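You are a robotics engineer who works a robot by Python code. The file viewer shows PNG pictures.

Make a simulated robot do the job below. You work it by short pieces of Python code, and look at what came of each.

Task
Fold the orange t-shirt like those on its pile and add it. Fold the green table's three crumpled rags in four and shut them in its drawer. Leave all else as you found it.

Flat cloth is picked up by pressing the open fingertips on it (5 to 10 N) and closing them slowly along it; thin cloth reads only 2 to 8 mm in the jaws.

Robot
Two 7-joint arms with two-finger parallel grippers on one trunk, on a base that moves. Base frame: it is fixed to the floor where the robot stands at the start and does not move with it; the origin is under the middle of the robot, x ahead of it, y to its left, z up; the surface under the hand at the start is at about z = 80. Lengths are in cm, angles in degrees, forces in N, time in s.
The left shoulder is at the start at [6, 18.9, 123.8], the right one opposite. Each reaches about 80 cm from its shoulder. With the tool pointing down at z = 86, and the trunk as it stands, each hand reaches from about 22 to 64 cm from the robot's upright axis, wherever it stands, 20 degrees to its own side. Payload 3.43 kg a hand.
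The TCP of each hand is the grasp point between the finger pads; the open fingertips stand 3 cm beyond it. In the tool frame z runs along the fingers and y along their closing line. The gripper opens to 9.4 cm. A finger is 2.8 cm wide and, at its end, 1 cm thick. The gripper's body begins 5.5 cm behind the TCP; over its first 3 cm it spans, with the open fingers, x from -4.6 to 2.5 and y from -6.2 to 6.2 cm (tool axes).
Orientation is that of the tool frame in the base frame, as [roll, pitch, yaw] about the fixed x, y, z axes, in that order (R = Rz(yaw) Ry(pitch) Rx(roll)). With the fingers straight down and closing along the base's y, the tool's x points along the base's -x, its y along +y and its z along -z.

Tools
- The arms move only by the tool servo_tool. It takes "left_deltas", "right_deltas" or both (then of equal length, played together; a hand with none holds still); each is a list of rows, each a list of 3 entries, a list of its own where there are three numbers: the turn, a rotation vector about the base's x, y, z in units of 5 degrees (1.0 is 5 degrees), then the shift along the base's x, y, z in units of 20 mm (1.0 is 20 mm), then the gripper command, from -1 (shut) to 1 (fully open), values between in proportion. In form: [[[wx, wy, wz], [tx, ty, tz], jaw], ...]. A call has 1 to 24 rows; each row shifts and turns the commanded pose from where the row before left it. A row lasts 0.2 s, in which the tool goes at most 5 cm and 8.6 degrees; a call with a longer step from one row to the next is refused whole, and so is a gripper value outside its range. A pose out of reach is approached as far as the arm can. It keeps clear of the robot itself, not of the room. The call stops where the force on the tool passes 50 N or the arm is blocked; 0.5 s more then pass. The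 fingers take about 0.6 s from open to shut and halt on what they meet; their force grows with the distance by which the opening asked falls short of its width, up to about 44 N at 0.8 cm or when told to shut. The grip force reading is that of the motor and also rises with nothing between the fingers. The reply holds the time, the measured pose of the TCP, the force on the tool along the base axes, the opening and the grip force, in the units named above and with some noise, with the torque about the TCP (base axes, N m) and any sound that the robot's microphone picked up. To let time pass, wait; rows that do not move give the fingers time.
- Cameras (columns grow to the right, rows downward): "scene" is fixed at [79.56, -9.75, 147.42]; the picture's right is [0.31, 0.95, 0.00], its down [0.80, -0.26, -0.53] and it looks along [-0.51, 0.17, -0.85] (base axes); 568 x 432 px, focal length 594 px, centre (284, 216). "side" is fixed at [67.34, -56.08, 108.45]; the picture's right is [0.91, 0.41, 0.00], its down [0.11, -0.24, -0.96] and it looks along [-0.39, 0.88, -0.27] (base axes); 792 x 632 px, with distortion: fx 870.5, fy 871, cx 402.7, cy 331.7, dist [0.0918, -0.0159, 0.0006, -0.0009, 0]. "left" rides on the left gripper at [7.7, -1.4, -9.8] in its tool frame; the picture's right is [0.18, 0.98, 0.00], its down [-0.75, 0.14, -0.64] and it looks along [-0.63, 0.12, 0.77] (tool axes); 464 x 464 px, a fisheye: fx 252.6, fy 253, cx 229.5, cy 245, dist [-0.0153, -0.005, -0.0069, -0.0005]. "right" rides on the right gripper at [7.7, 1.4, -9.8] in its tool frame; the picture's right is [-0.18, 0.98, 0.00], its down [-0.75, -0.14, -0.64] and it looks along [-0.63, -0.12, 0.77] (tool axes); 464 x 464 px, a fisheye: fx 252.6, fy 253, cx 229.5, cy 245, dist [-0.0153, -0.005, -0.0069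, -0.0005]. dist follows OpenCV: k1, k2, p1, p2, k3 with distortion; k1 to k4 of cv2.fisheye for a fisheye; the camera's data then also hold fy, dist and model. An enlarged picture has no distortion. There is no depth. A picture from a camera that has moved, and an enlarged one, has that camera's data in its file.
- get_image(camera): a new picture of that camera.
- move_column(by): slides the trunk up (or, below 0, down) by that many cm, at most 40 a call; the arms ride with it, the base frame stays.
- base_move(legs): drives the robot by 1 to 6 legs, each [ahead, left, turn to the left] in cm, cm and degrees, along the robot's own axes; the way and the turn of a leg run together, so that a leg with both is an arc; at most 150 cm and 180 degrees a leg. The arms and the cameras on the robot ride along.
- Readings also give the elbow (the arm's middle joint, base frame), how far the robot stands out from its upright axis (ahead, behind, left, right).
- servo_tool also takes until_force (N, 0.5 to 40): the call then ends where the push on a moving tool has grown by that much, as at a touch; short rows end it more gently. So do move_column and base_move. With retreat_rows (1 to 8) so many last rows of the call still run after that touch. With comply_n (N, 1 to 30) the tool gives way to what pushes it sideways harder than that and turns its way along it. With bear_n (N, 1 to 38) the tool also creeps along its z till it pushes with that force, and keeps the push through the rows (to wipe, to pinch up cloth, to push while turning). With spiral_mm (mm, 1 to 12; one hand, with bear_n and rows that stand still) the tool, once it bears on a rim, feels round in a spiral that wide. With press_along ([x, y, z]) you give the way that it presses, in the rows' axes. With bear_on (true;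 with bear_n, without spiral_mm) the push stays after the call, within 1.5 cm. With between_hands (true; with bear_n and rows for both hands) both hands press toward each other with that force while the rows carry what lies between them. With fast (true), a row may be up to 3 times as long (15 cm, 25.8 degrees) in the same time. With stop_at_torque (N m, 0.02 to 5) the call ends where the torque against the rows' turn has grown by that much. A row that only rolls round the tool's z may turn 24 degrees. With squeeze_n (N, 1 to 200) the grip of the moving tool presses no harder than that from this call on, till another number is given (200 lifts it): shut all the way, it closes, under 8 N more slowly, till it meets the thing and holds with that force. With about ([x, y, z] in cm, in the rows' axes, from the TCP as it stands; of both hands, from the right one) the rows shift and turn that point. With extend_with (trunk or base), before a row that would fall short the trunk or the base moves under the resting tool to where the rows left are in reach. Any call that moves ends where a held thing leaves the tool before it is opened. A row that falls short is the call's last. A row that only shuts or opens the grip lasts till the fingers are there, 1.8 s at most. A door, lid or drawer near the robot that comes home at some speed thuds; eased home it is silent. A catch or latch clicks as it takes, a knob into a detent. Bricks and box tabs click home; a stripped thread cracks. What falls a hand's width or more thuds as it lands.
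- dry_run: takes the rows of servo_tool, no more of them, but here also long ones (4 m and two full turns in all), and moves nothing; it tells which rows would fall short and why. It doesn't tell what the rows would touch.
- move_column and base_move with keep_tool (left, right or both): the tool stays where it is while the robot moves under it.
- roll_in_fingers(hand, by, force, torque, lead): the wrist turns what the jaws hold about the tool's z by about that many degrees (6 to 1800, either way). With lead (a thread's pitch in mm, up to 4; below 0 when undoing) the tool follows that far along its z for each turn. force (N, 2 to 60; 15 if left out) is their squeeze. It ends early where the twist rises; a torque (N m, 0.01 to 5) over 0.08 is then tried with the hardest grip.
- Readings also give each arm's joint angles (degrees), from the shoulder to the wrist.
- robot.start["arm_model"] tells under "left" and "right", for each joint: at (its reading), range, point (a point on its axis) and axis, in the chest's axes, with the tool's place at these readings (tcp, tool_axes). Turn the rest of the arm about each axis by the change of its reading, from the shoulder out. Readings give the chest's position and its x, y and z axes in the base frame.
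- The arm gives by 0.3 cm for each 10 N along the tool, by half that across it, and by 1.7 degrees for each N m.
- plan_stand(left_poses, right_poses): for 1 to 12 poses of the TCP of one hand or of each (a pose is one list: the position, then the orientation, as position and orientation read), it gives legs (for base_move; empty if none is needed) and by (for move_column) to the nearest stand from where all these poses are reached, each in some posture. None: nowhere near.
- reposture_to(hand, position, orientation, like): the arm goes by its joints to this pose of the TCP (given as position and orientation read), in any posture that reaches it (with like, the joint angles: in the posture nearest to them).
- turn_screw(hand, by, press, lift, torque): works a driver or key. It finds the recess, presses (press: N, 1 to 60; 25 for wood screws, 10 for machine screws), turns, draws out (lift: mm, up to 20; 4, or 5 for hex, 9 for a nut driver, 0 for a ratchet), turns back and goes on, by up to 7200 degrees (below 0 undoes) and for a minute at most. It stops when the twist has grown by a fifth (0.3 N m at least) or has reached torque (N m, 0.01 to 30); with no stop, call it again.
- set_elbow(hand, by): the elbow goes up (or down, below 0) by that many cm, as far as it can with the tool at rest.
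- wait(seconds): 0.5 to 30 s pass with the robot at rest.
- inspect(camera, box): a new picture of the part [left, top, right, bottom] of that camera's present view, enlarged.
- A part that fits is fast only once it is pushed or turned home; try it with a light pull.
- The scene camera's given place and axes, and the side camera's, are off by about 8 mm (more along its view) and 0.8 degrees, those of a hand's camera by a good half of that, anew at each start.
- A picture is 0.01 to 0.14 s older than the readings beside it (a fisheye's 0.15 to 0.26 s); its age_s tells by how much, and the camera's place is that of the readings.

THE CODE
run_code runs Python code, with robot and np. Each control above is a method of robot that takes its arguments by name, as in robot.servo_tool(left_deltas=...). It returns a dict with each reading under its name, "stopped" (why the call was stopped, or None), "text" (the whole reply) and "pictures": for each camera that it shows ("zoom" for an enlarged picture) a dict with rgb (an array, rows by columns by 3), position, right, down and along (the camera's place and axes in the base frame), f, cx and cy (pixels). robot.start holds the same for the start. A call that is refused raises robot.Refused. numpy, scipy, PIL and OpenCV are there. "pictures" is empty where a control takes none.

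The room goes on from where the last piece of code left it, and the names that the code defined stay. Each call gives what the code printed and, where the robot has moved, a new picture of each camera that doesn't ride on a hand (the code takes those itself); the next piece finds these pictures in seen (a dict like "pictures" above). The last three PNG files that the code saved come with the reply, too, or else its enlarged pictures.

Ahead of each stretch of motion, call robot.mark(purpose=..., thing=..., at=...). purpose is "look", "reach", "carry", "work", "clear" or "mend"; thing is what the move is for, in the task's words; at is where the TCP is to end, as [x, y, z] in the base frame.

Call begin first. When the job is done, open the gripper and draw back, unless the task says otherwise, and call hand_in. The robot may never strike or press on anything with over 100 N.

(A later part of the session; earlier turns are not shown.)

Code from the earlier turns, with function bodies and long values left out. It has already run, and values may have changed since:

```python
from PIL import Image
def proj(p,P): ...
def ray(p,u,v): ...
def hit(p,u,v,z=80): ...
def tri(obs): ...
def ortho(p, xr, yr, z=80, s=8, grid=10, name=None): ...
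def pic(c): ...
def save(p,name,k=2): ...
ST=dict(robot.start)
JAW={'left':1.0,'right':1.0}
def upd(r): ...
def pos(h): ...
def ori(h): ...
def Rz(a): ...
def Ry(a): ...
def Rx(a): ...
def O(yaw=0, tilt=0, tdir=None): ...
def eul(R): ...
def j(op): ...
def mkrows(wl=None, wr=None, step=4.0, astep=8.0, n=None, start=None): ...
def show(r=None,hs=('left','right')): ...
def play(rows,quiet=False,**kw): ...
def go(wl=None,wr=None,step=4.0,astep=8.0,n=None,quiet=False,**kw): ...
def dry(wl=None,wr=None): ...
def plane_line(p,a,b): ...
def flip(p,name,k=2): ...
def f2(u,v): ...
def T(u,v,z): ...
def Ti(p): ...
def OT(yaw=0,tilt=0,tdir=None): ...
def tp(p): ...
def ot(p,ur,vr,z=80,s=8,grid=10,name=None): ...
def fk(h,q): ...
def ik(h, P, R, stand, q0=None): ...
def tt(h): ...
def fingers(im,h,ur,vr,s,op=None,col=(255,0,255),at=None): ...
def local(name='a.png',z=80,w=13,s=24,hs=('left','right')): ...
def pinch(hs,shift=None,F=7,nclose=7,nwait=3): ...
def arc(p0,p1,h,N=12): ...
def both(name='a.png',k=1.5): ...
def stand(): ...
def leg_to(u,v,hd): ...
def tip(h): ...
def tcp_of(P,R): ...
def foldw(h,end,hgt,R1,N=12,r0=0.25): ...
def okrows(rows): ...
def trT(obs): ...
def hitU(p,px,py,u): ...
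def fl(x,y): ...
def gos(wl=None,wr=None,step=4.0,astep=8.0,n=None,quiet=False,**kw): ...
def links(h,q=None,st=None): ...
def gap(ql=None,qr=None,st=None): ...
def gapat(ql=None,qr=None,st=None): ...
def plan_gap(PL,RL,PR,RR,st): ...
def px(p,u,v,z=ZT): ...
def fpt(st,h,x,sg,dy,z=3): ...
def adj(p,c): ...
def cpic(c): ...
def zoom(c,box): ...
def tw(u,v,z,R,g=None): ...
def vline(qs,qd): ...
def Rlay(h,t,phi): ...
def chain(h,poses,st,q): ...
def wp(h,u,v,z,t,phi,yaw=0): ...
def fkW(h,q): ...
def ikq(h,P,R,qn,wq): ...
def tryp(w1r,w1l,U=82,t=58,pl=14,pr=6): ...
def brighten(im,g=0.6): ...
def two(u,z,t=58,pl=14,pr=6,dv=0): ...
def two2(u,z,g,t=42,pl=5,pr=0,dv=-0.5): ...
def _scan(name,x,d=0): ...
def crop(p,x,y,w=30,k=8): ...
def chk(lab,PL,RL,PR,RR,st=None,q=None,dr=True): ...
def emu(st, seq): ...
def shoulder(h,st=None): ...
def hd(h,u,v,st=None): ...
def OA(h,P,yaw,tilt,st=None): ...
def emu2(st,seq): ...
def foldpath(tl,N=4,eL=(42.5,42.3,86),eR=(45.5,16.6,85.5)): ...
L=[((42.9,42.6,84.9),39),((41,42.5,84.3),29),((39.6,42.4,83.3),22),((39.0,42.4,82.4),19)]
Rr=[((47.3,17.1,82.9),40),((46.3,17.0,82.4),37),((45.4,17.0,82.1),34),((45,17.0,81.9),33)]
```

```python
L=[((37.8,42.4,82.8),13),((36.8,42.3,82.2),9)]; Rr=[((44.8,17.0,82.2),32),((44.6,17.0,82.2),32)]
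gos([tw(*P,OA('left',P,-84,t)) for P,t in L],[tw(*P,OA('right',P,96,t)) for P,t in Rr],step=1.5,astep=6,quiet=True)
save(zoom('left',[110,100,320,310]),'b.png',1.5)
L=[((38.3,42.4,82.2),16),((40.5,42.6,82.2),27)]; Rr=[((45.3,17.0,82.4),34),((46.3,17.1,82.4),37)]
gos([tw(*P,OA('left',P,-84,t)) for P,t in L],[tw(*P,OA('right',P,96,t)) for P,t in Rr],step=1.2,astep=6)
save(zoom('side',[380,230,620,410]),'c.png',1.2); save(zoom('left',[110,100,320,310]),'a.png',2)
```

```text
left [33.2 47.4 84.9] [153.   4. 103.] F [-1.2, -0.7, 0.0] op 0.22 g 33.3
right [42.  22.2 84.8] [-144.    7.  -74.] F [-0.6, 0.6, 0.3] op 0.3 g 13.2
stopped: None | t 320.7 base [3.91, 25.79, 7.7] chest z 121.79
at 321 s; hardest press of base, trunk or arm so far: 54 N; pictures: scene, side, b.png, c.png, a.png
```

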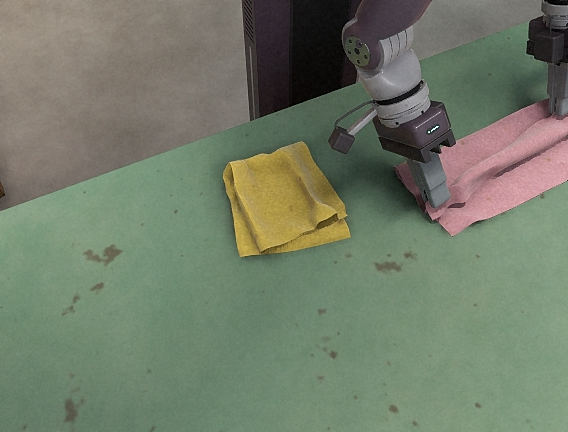

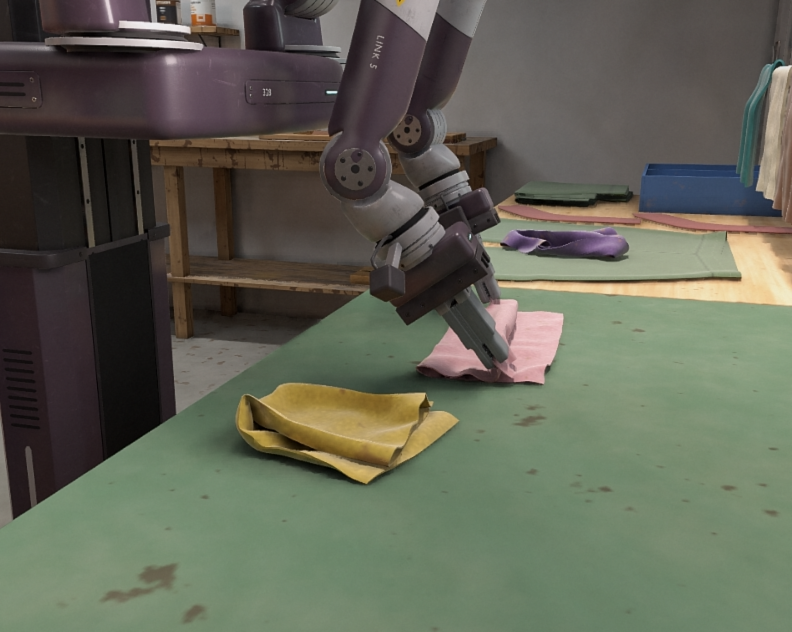

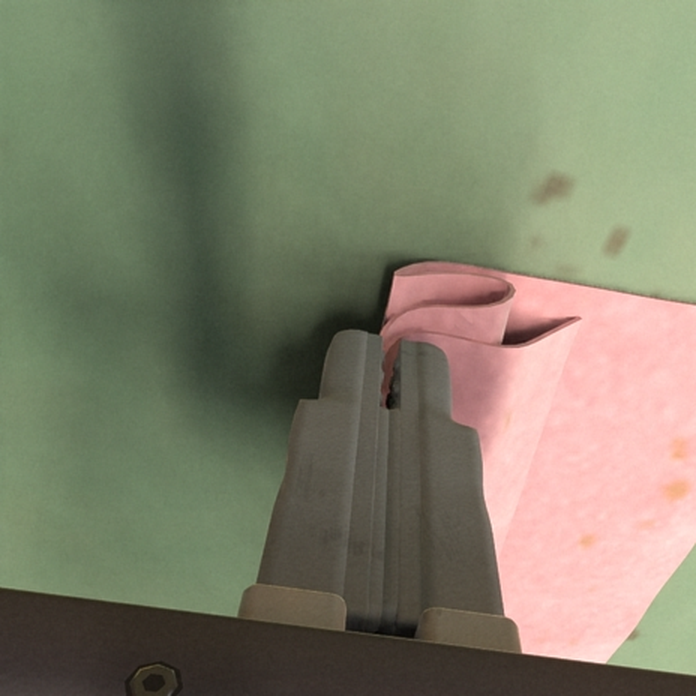

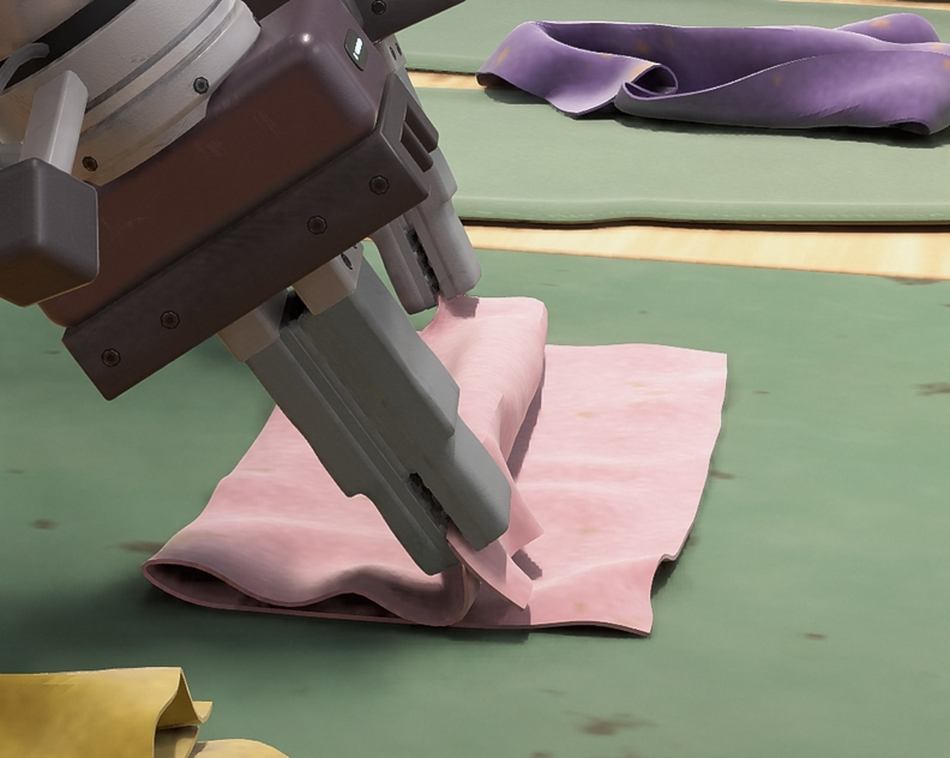

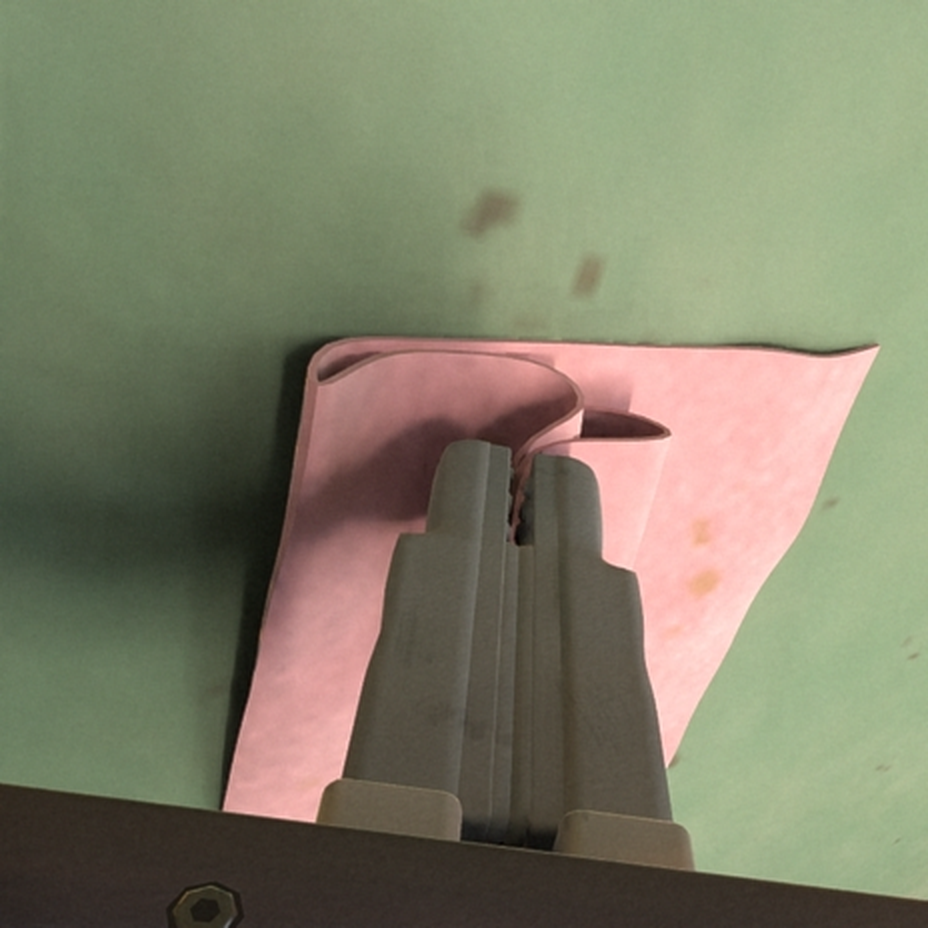

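```python
robot.mark(purpose='mend',thing='pink rag',at=T(57,42,89).tolist())
L=[((40.5,42.5,86),20),((39,42,96),5),((35.5,41.6,106.8),0)]; Rr=[((45.5,17,86),27),((42.5,16.5,96),7),((38,16,106.8),0)]
gos([tw(*P,OA('left',P,-86,t)) for P,t in L],[tw(*P,OA('right',P,93,t)) for P,t in Rr],step=3.0,astep=6)
pl,pr=both('b.png'); save(zoom('side',[300,40,600,400]),'c.png',1.2)
print(ST['left_joint angles'],ST['right_joint angles'])
```

```text
left [ 29.6  45.9 109.8] [-180.   -0.  101.] F [-1.2, -0.6, -0.2] op 0.22 g 33.9
right [ 35.5  20.8 109.7] [-179.    0.  -80.] F [-0.8, 0.8, 0.0] op 0.3 g 13.8
stopped: None | t 323.1 base [3.91, 25.79, 7.7] chest z 122.56
[-6.4, -10.1, 29.1, 131.5, -0.3, 29.5, -79.5] [-21.7, -6.2, 32.6, 120.7, -0.1, 32.3, -71.0]
at 324 s; hardest press of base, trunk or arm so far: 54 N; pictures: scene, side, b.png, c.png
```

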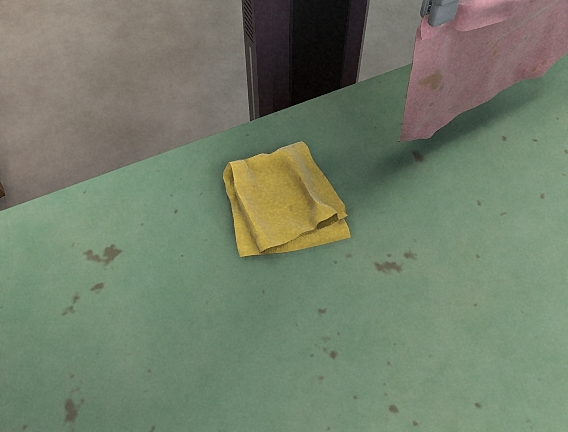

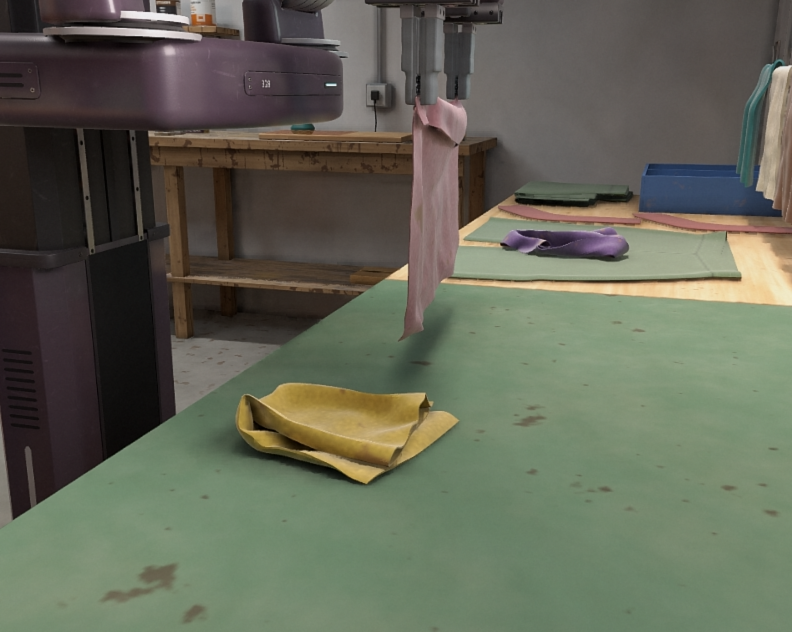

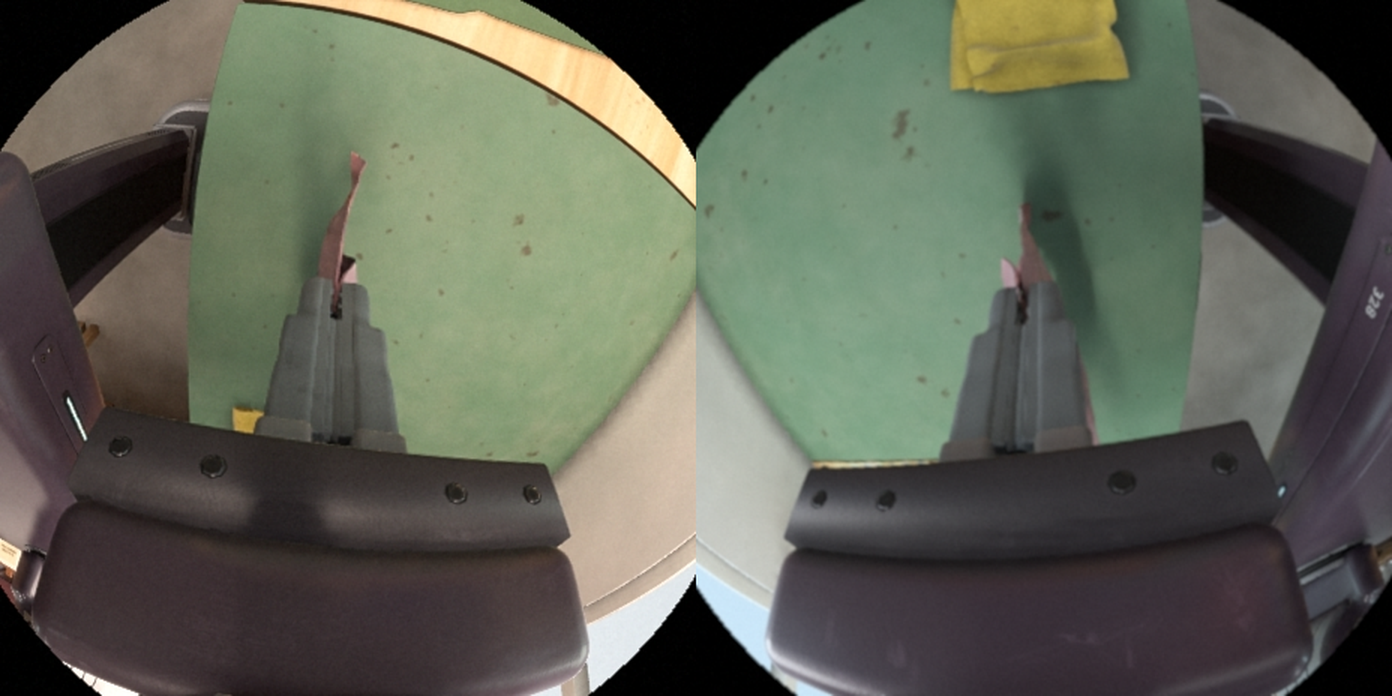

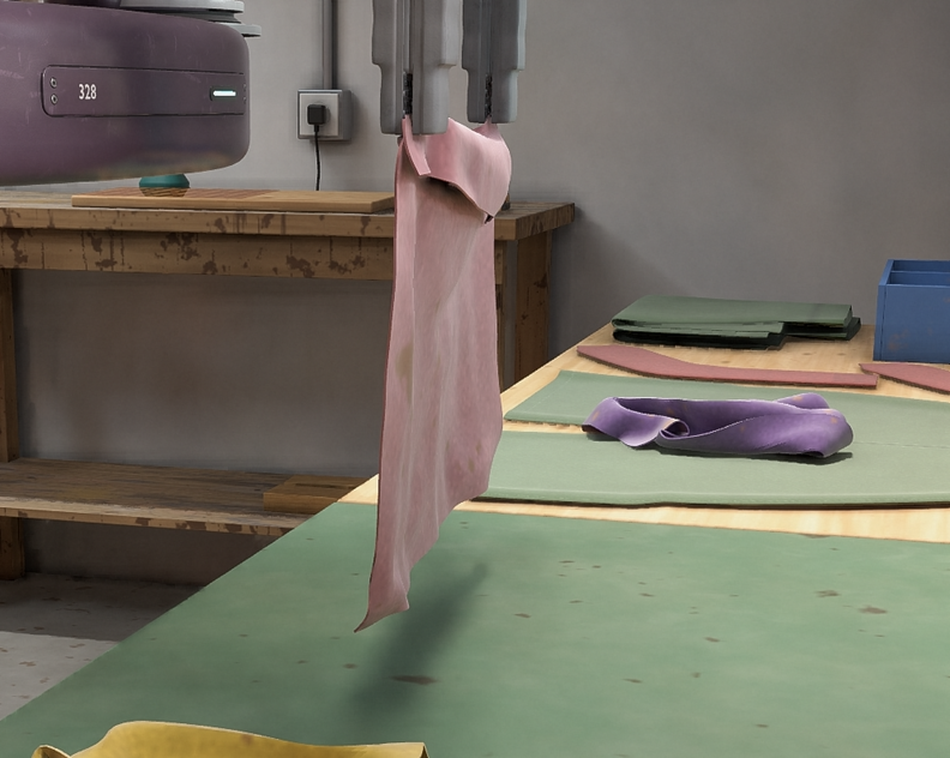

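```python
path=[(36.5,104,0),(39.5,102,0),(46,97.5,0),(53,92.3,3),(60,87.5,14),(62,85.6,22)]
L=[((u-2.6,41.7,z-0.2),t) for u,z,t in path]+[((58.3,41.7,84.6),22),((56.3,41.7,83.7),18),((55,41.7,82.3),14)]
Rr=[((u,16,z),t) for u,z,t in path]+[((62,16,83.3),22),((60.5,16,82.3),18),((59.3,16,81.8),14)]
gos([tw(*P,OA('left',P,-88,t)) for P,t in L],[tw(*P,OA('right',P,91,t)) for P,t in Rr],step=2.8,astep=7)
pl,pr=both('b.png'); save(zoom('side',[400,240,720,420]),'c.png',1.2); save(zoom('left',[110,100,320,310]),'a.png',2)
```

```text
left [48.5 48.5 85.3] [166.   1. 100.] F [-1.0, -0.6, 0.0] op 0.22 g 34.1
right [56.1 23.4 84.8] [-167.    2.  -81.] F [0.4, 0.6, 0.4] op 0.3 g 13.3
stopped: None | t 330.4 base [3.91, 25.79, 7.7] chest z 122.29
at 330 s; hardest press of base, trunk or arm so far: 54 N; pictures: scene, side, b.png, c.png, a.png
```

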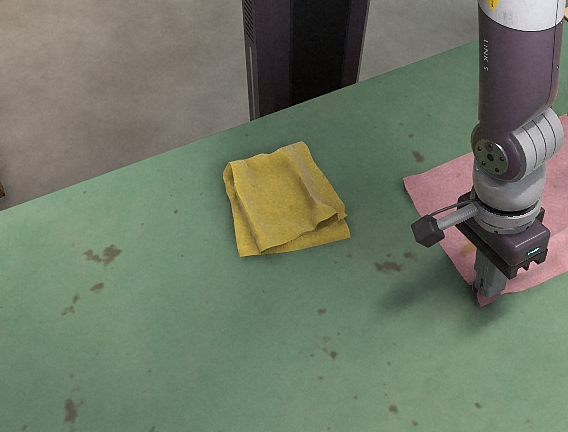

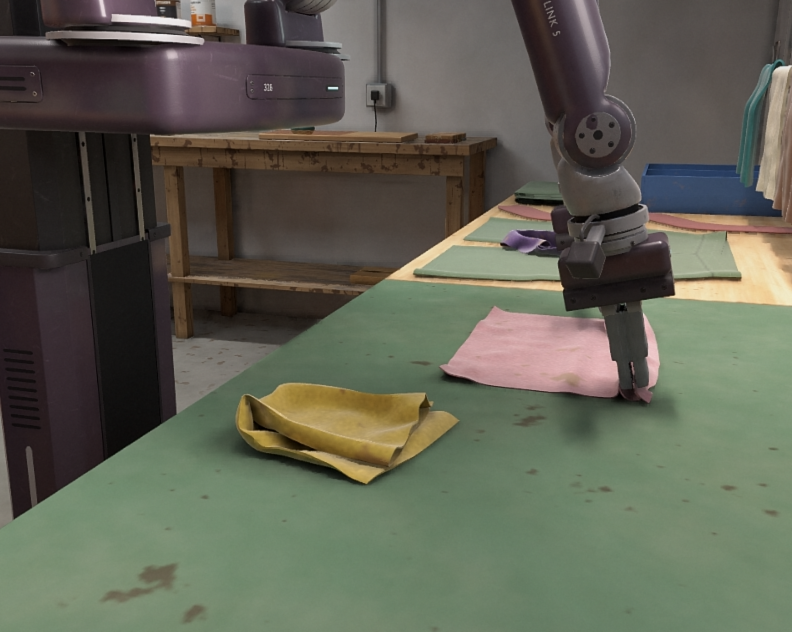

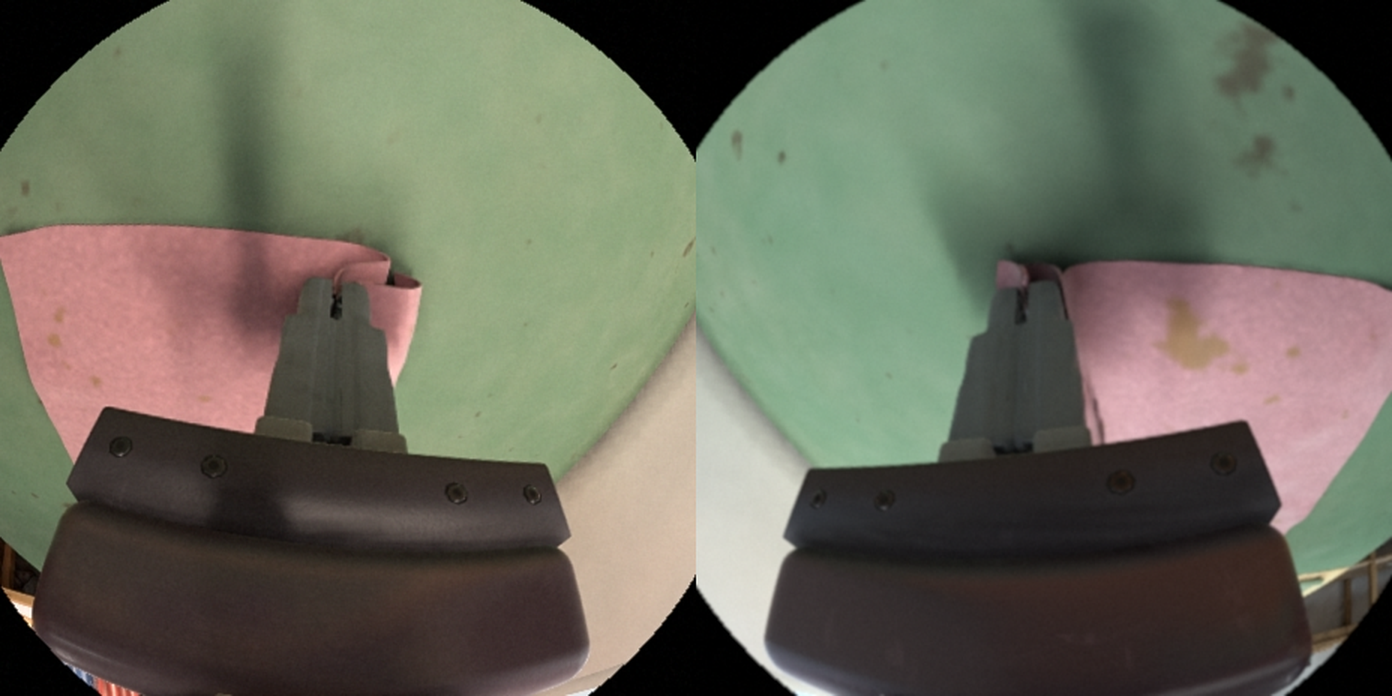

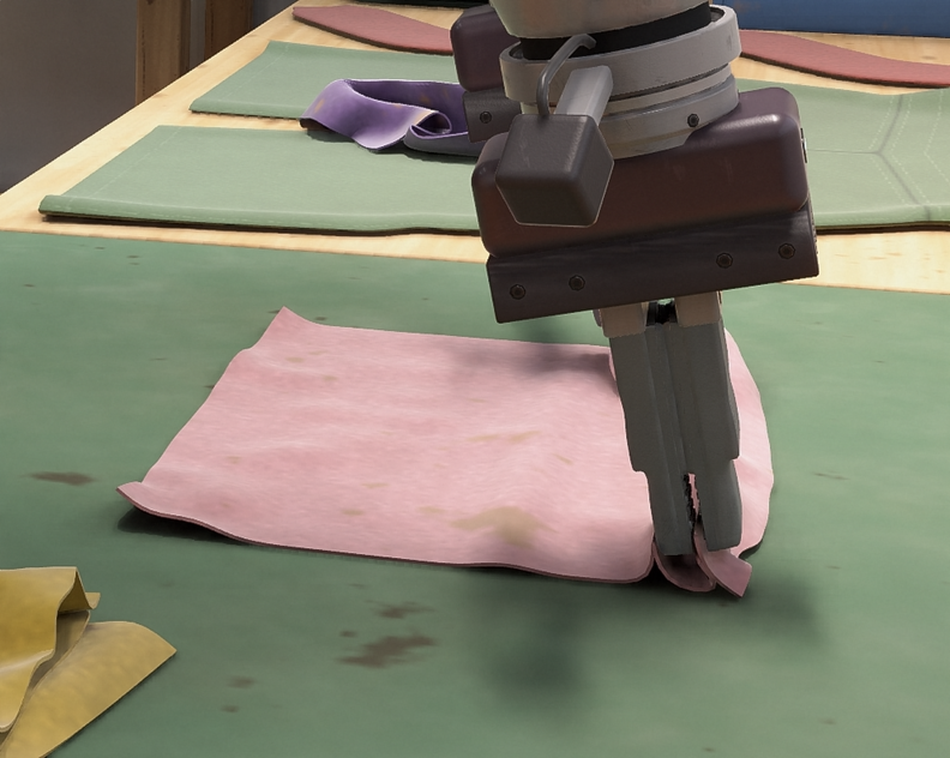

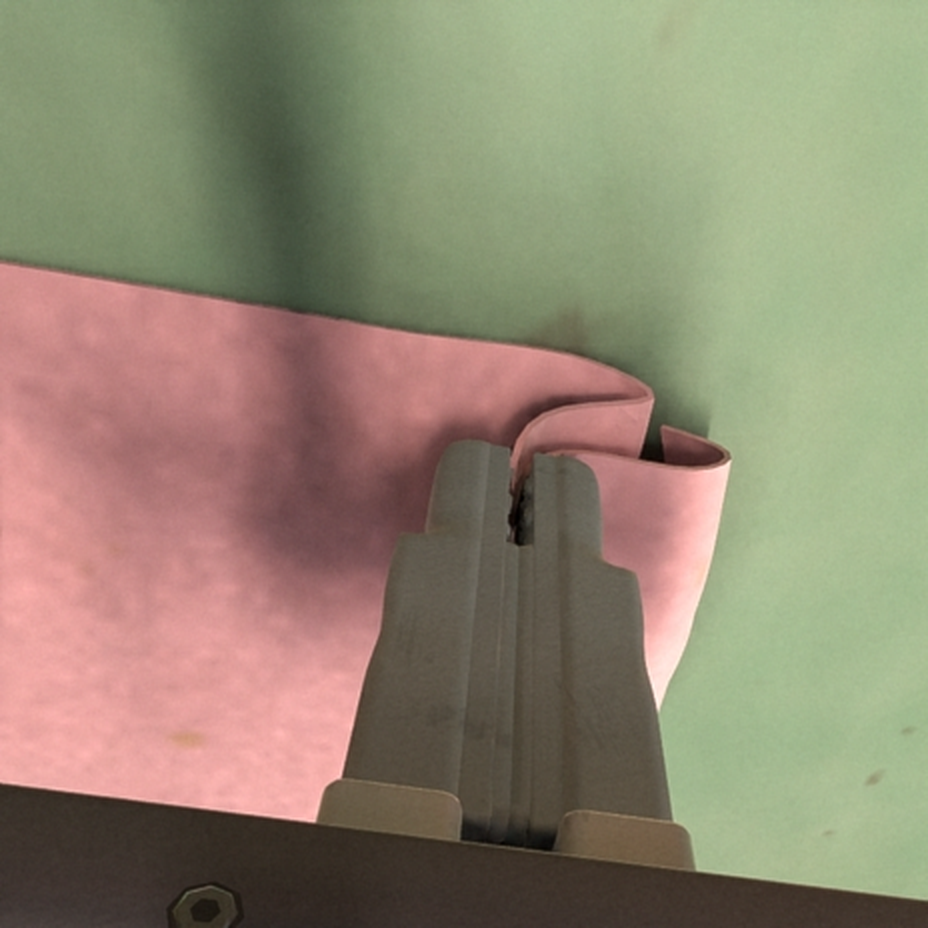

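```python
L=[((53.6,41.7,82.4),10),((52.4,41.7,81.9),7)]; Rr=[((58.6,16,81.8),12),((58.2,16,81.6),10)]
gos([tw(*P,OA('left',P,-88,t)) for P,t in L],[tw(*P,OA('right',P,91,t)) for P,t in Rr],step=1.4,quiet=True)
save(zoom('left',[110,100,320,310]),'b.png',1.5)
L=[((55,41.7,81.7),4),((57.2,41.7,81.4),0)]; Rr=[((59.6,16,81.5),5),((60.8,16,81.3),0)]
gos([tw(*P,OA('left',P,-88,t)) for P,t in L],[tw(*P,OA('right',P,91,t)) for P,t in Rr],step=1.4)
save(zoom('side',[500,260,720,420]),'c.png',1.2); save(zoom('left',[110,100,320,310]),'a.png',2)
```

```text
left [51.2 48.9 84.4] [-180.   -0.   99.] F [-1.1, -0.8, 0.2] op 0.22 g 34.3
right [58.2 23.8 84.4] [180.   0. -81.] F [-0.3, 0.5, 0.3] op 0.3 g 13.0
stopped: None | t 333.2 base [3.91, 25.79, 7.7] chest z 122.29
at 333 s; hardest press of base, trunk or arm so far: 54 N; pictures: scene, side, b.png, c.png, a.png
```

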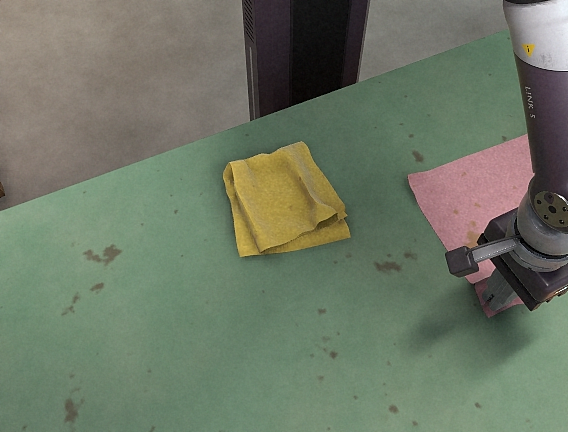

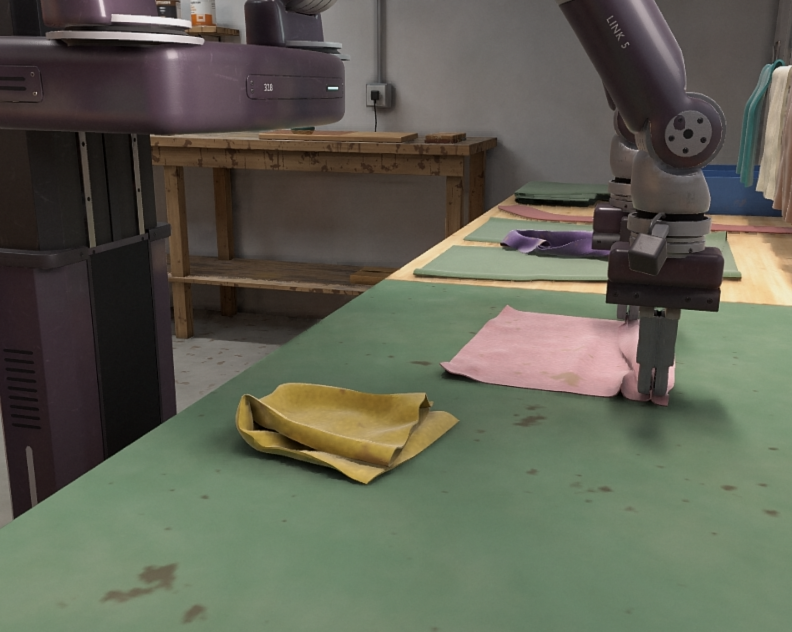

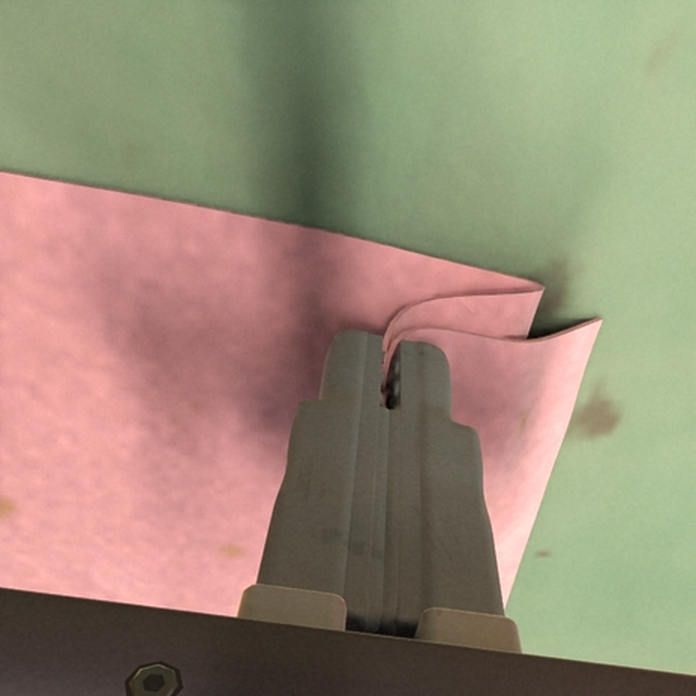

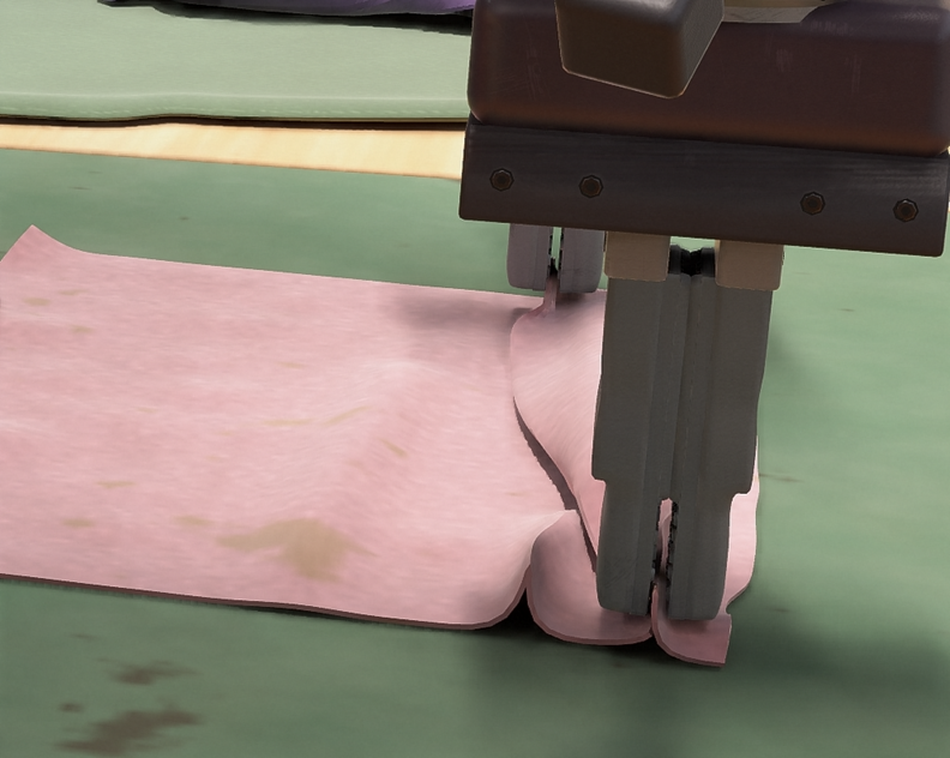

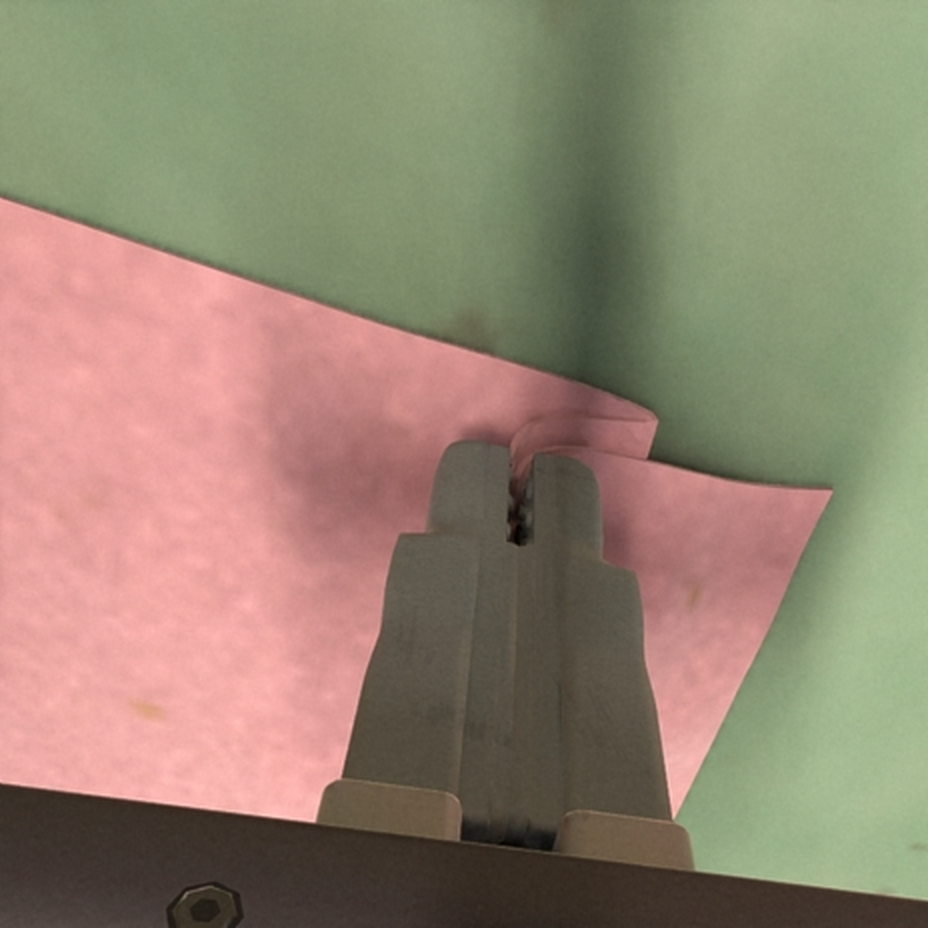

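```python
robot.mark(purpose='work',thing='pink rag',at=T(58,41.7,83.5).tolist())
gos([tw(57.4,41.7,80.75,OT(-88,4,0))],[tw(60.9,16,80.65,OT(91))],step=1.4,quiet=True)
n=6; d=T(1,0,0)
rows={'left':[[[0,0,0],[0,0,0],-1.]]*2+[[[0,0,0],(d*2.5/n/2).tolist(),j(8.5*(k+1)/n)] for k in range(n)],
      'right':[[[0,0,0],[0,0,0],-1.]]*2+[[[0,0,0],(d*1.5/n/2).tolist(),j(5.0*(k+1)/n)] for k in range(n)]}
r=play(rows,bear_n=4)
save(zoom('side',[500,260,720,420]),'c.png',1.2); both('a.png')
```

```text
left [53.6 49.1 83.6] [176.   0.  99.] F [-2.2, -0.2, 4.2] op 8.55 g 0.2
right [59.8 24.  83.8] [180.  -0. -82.] F [-1.9, 0.5, 6.9] op 5.0 g 0.2
stopped: None | t 336.0 base [3.91, 25.79, 7.7] chest z 122.29
at 336 s; hardest press of base, trunk or arm so far: 54 N; pictures: scene, side, c.png, a.png
```

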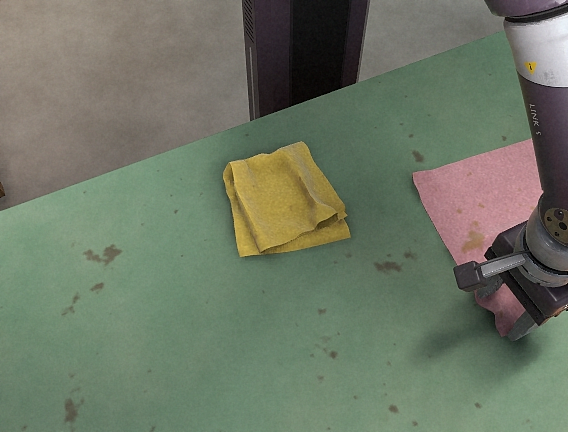

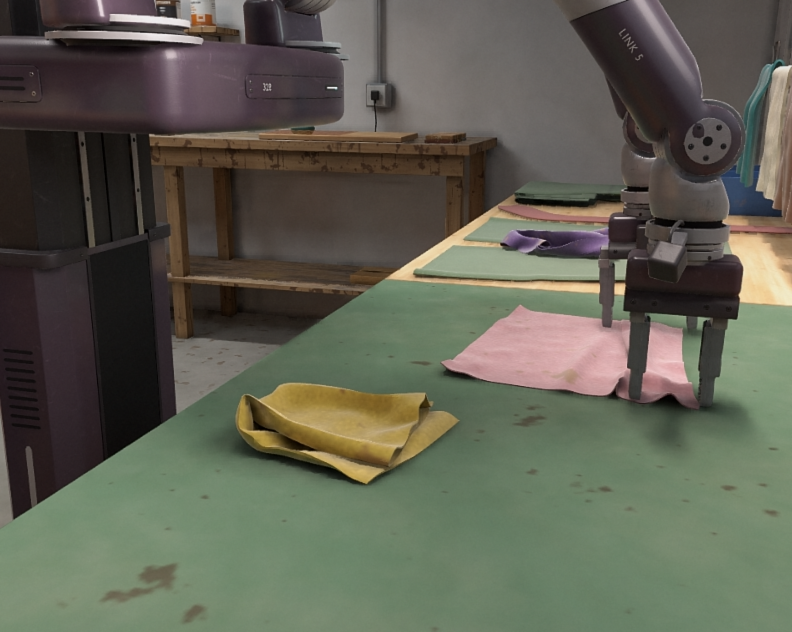

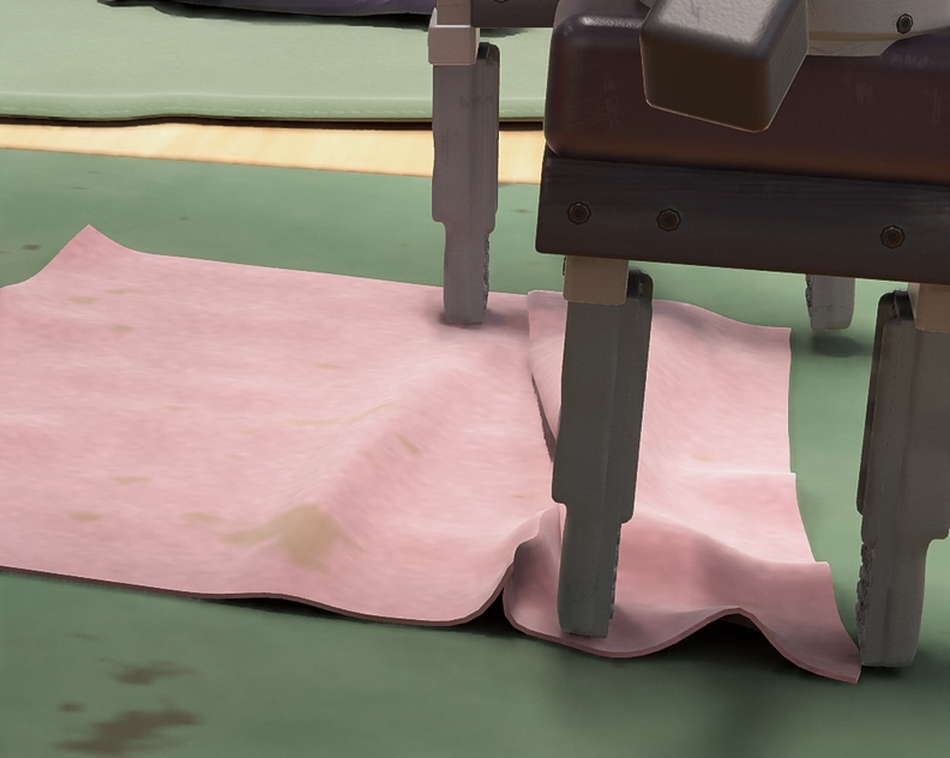

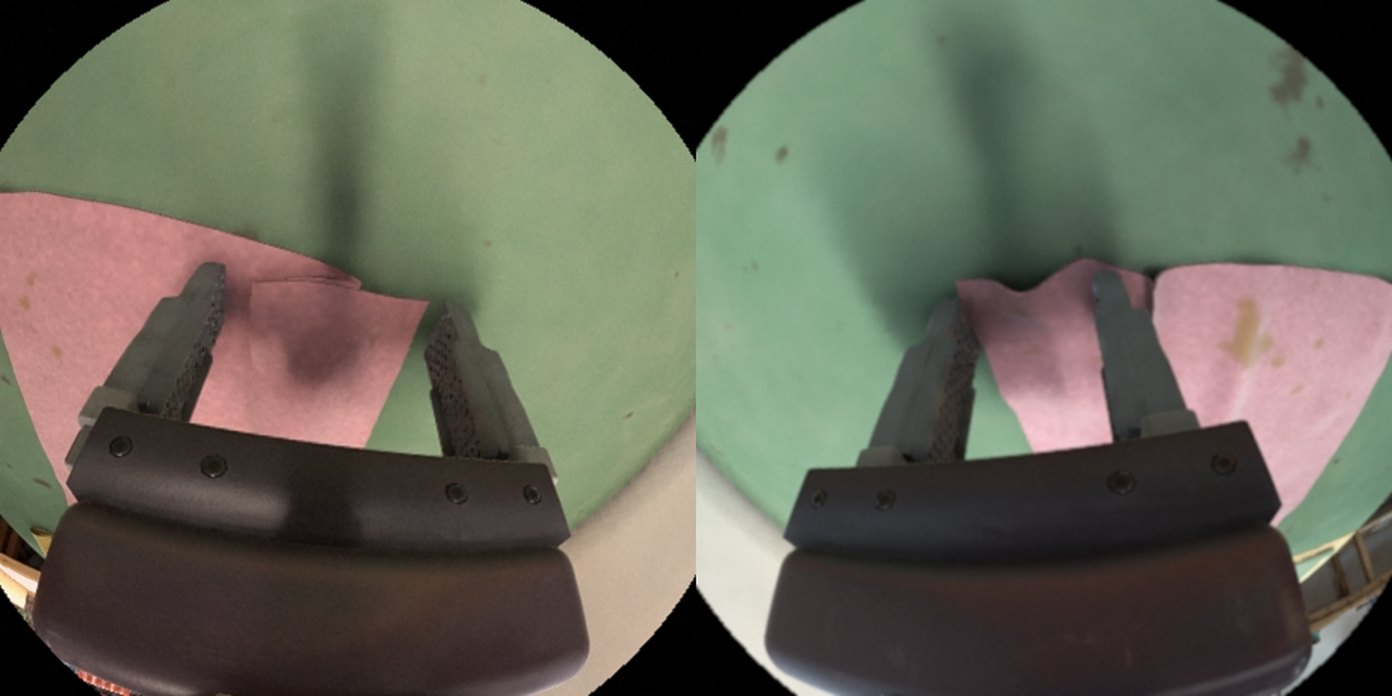

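```python
robot.mark(purpose='reach',thing='pink rag',at=T(52,41,88).tolist())
gos([tw(59,41.7,84,OT(-88)),tw(53,41.5,86,OT(-88),j(7))],[tw(61.5,16,84,OT(91)),tw(53,17,86,OT(91),j(7))],step=3)
pl,pr=pic('left'),pic('right')
Image.fromarray(np.hstack([ot(p,(32,68),(8,50),z=80.4,s=13,grid=2) for p in (pl,pr,cpic('scene'))])).save('a.png'); local('b.png',z=80.4,w=18,s=20)
```

```text
left [47.2 48.  89. ] [180.   0.  99.] F [-1.0, -0.3, -0.1] op 6.99 g 0.1
right [50.3 23.7 88.8] [-180.    0.  -82.] F [-0.3, 0.3, -0.3] op 6.99 g 0.0
stopped: None | t 338.1 base [3.91, 25.79, 7.7] chest z 122.26
at 338 s; hardest press of base, trunk or arm so far: 54 N; pictures: scene, side, a.png, b.png
```

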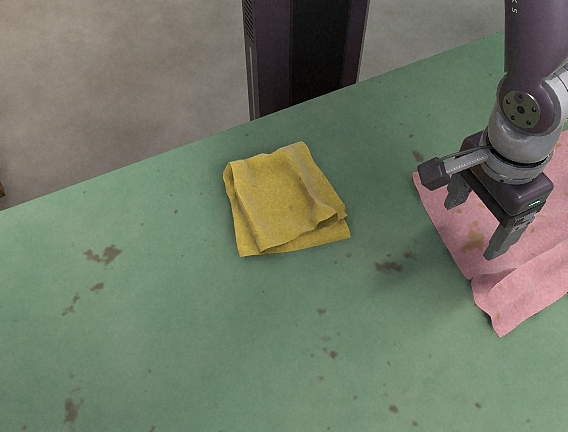

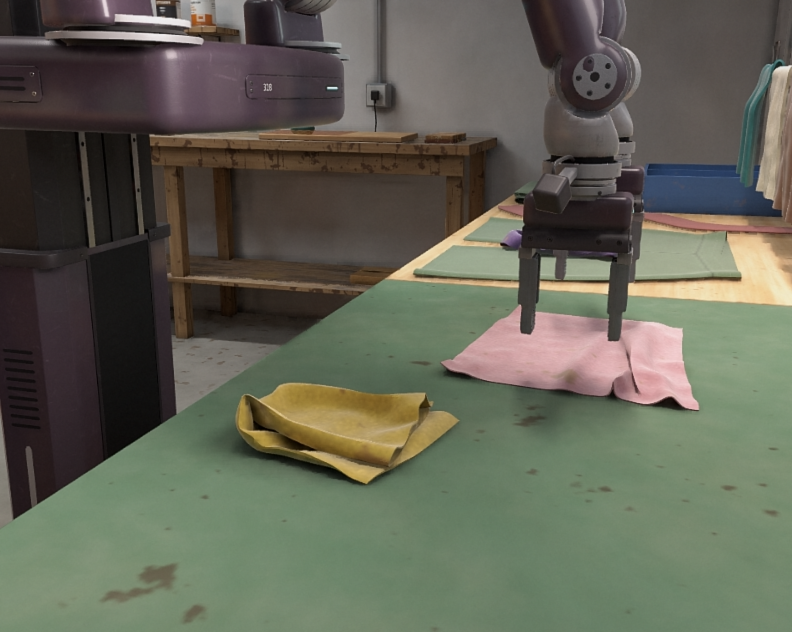

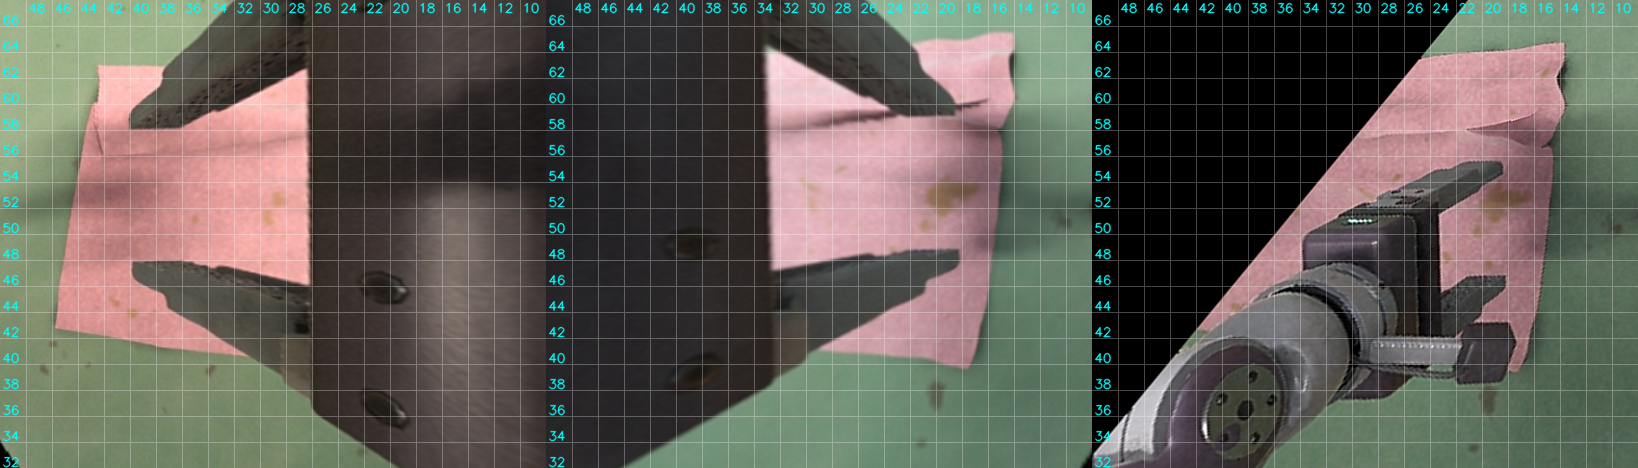

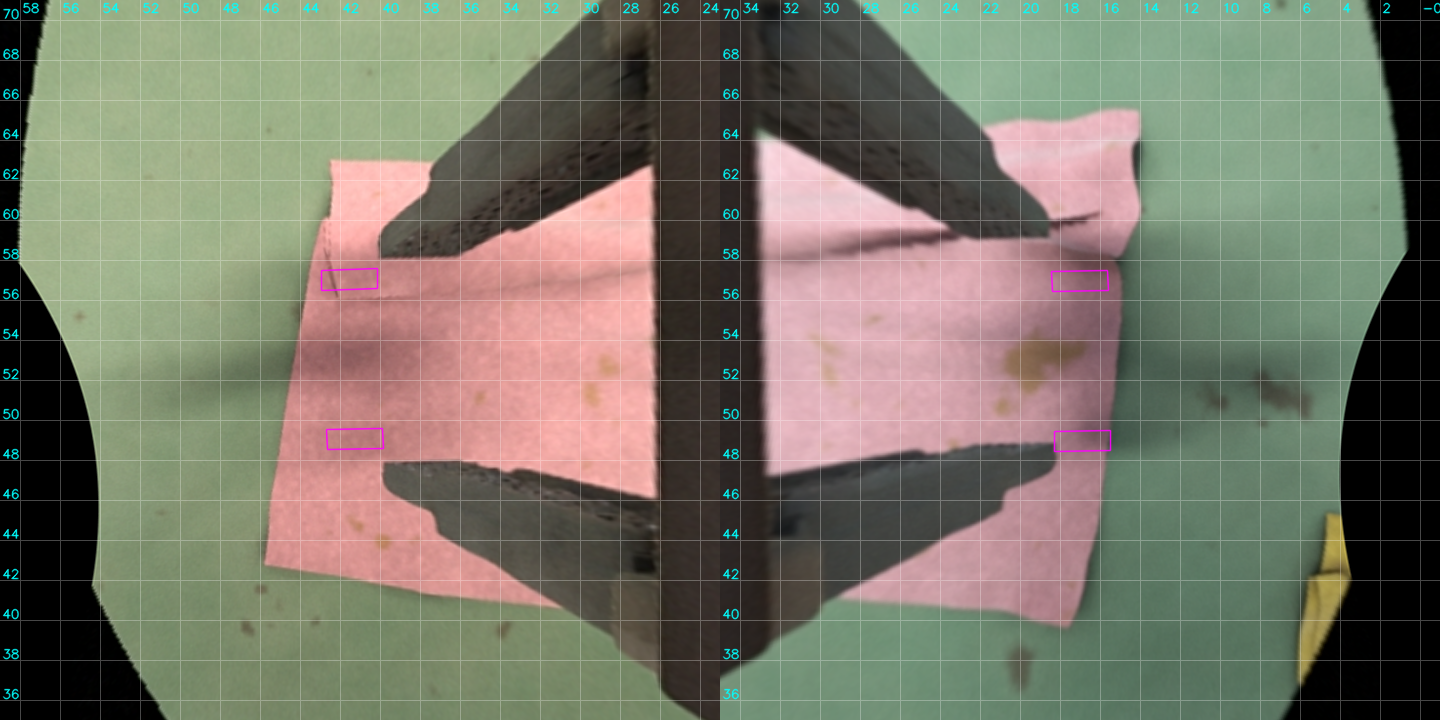

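```python
robot.mark(purpose='mend',thing='pink rag',at=T(70,40,83.5).tolist())
RLd=OT(-90,12,-3); gR=(53.5,16.9)
gos([tw(60,41,84.5,OT(-90,8,-3),j(1.5)),tw(63.0,40.7,82.2,RLd,-1.),tw(63.0,40.7,80.55,RLd)],[tw(53.3,17,84,OT(85),j(6)),tw(*gR,82,OT(83.5)),tw(*gR,80.45,OT(83.5))],step=2.4)
n=6; d=T(7.6,-0.9,0)
rows={'left':[[[0,0,0],[0,0,0],-1.]]+[[[0,0,0],(d/n/2).tolist(),-1.]]*n,'right':[[[0,0,0],[0,0,0],JAW['right']]]*(n+1)}
if okrows(rows): r=play(rows,bear_n=4)
save(zoom('side',[420,260,760,430]),'c.png',1.2); local('b.png',z=80.4,w=18,s=20)
```

```text
left [56.5 48.5 83.5] [168.   1.  98.] F [-0.6, -0.2, 2.0] op 0.0 g 33.0
right [50.9 23.7 83.6] [-180.   -0.  -89.] F [0.9, 0.1, 5.0] op 5.99 g 0.1
stopped: None | t 339.7 base [3.91, 25.79, 7.7] chest z 122.28
left [64.1 48.7 83.4] [169.   1.  98.] F [-4.3, -0.2, 3.5] op 0.0 g 33.5
right [50.9 23.7 83.6] [-180.   -0.  -89.] F [0.0, 0.2, 2.8] op 5.99 g 0.1
stopped: None | t 341.6 base [3.91, 25.79, 7.7] chest z 122.27
at 342 s; hardest press of base, trunk or arm so far: 54 N; pictures: scene, side, c.png, b.png
```

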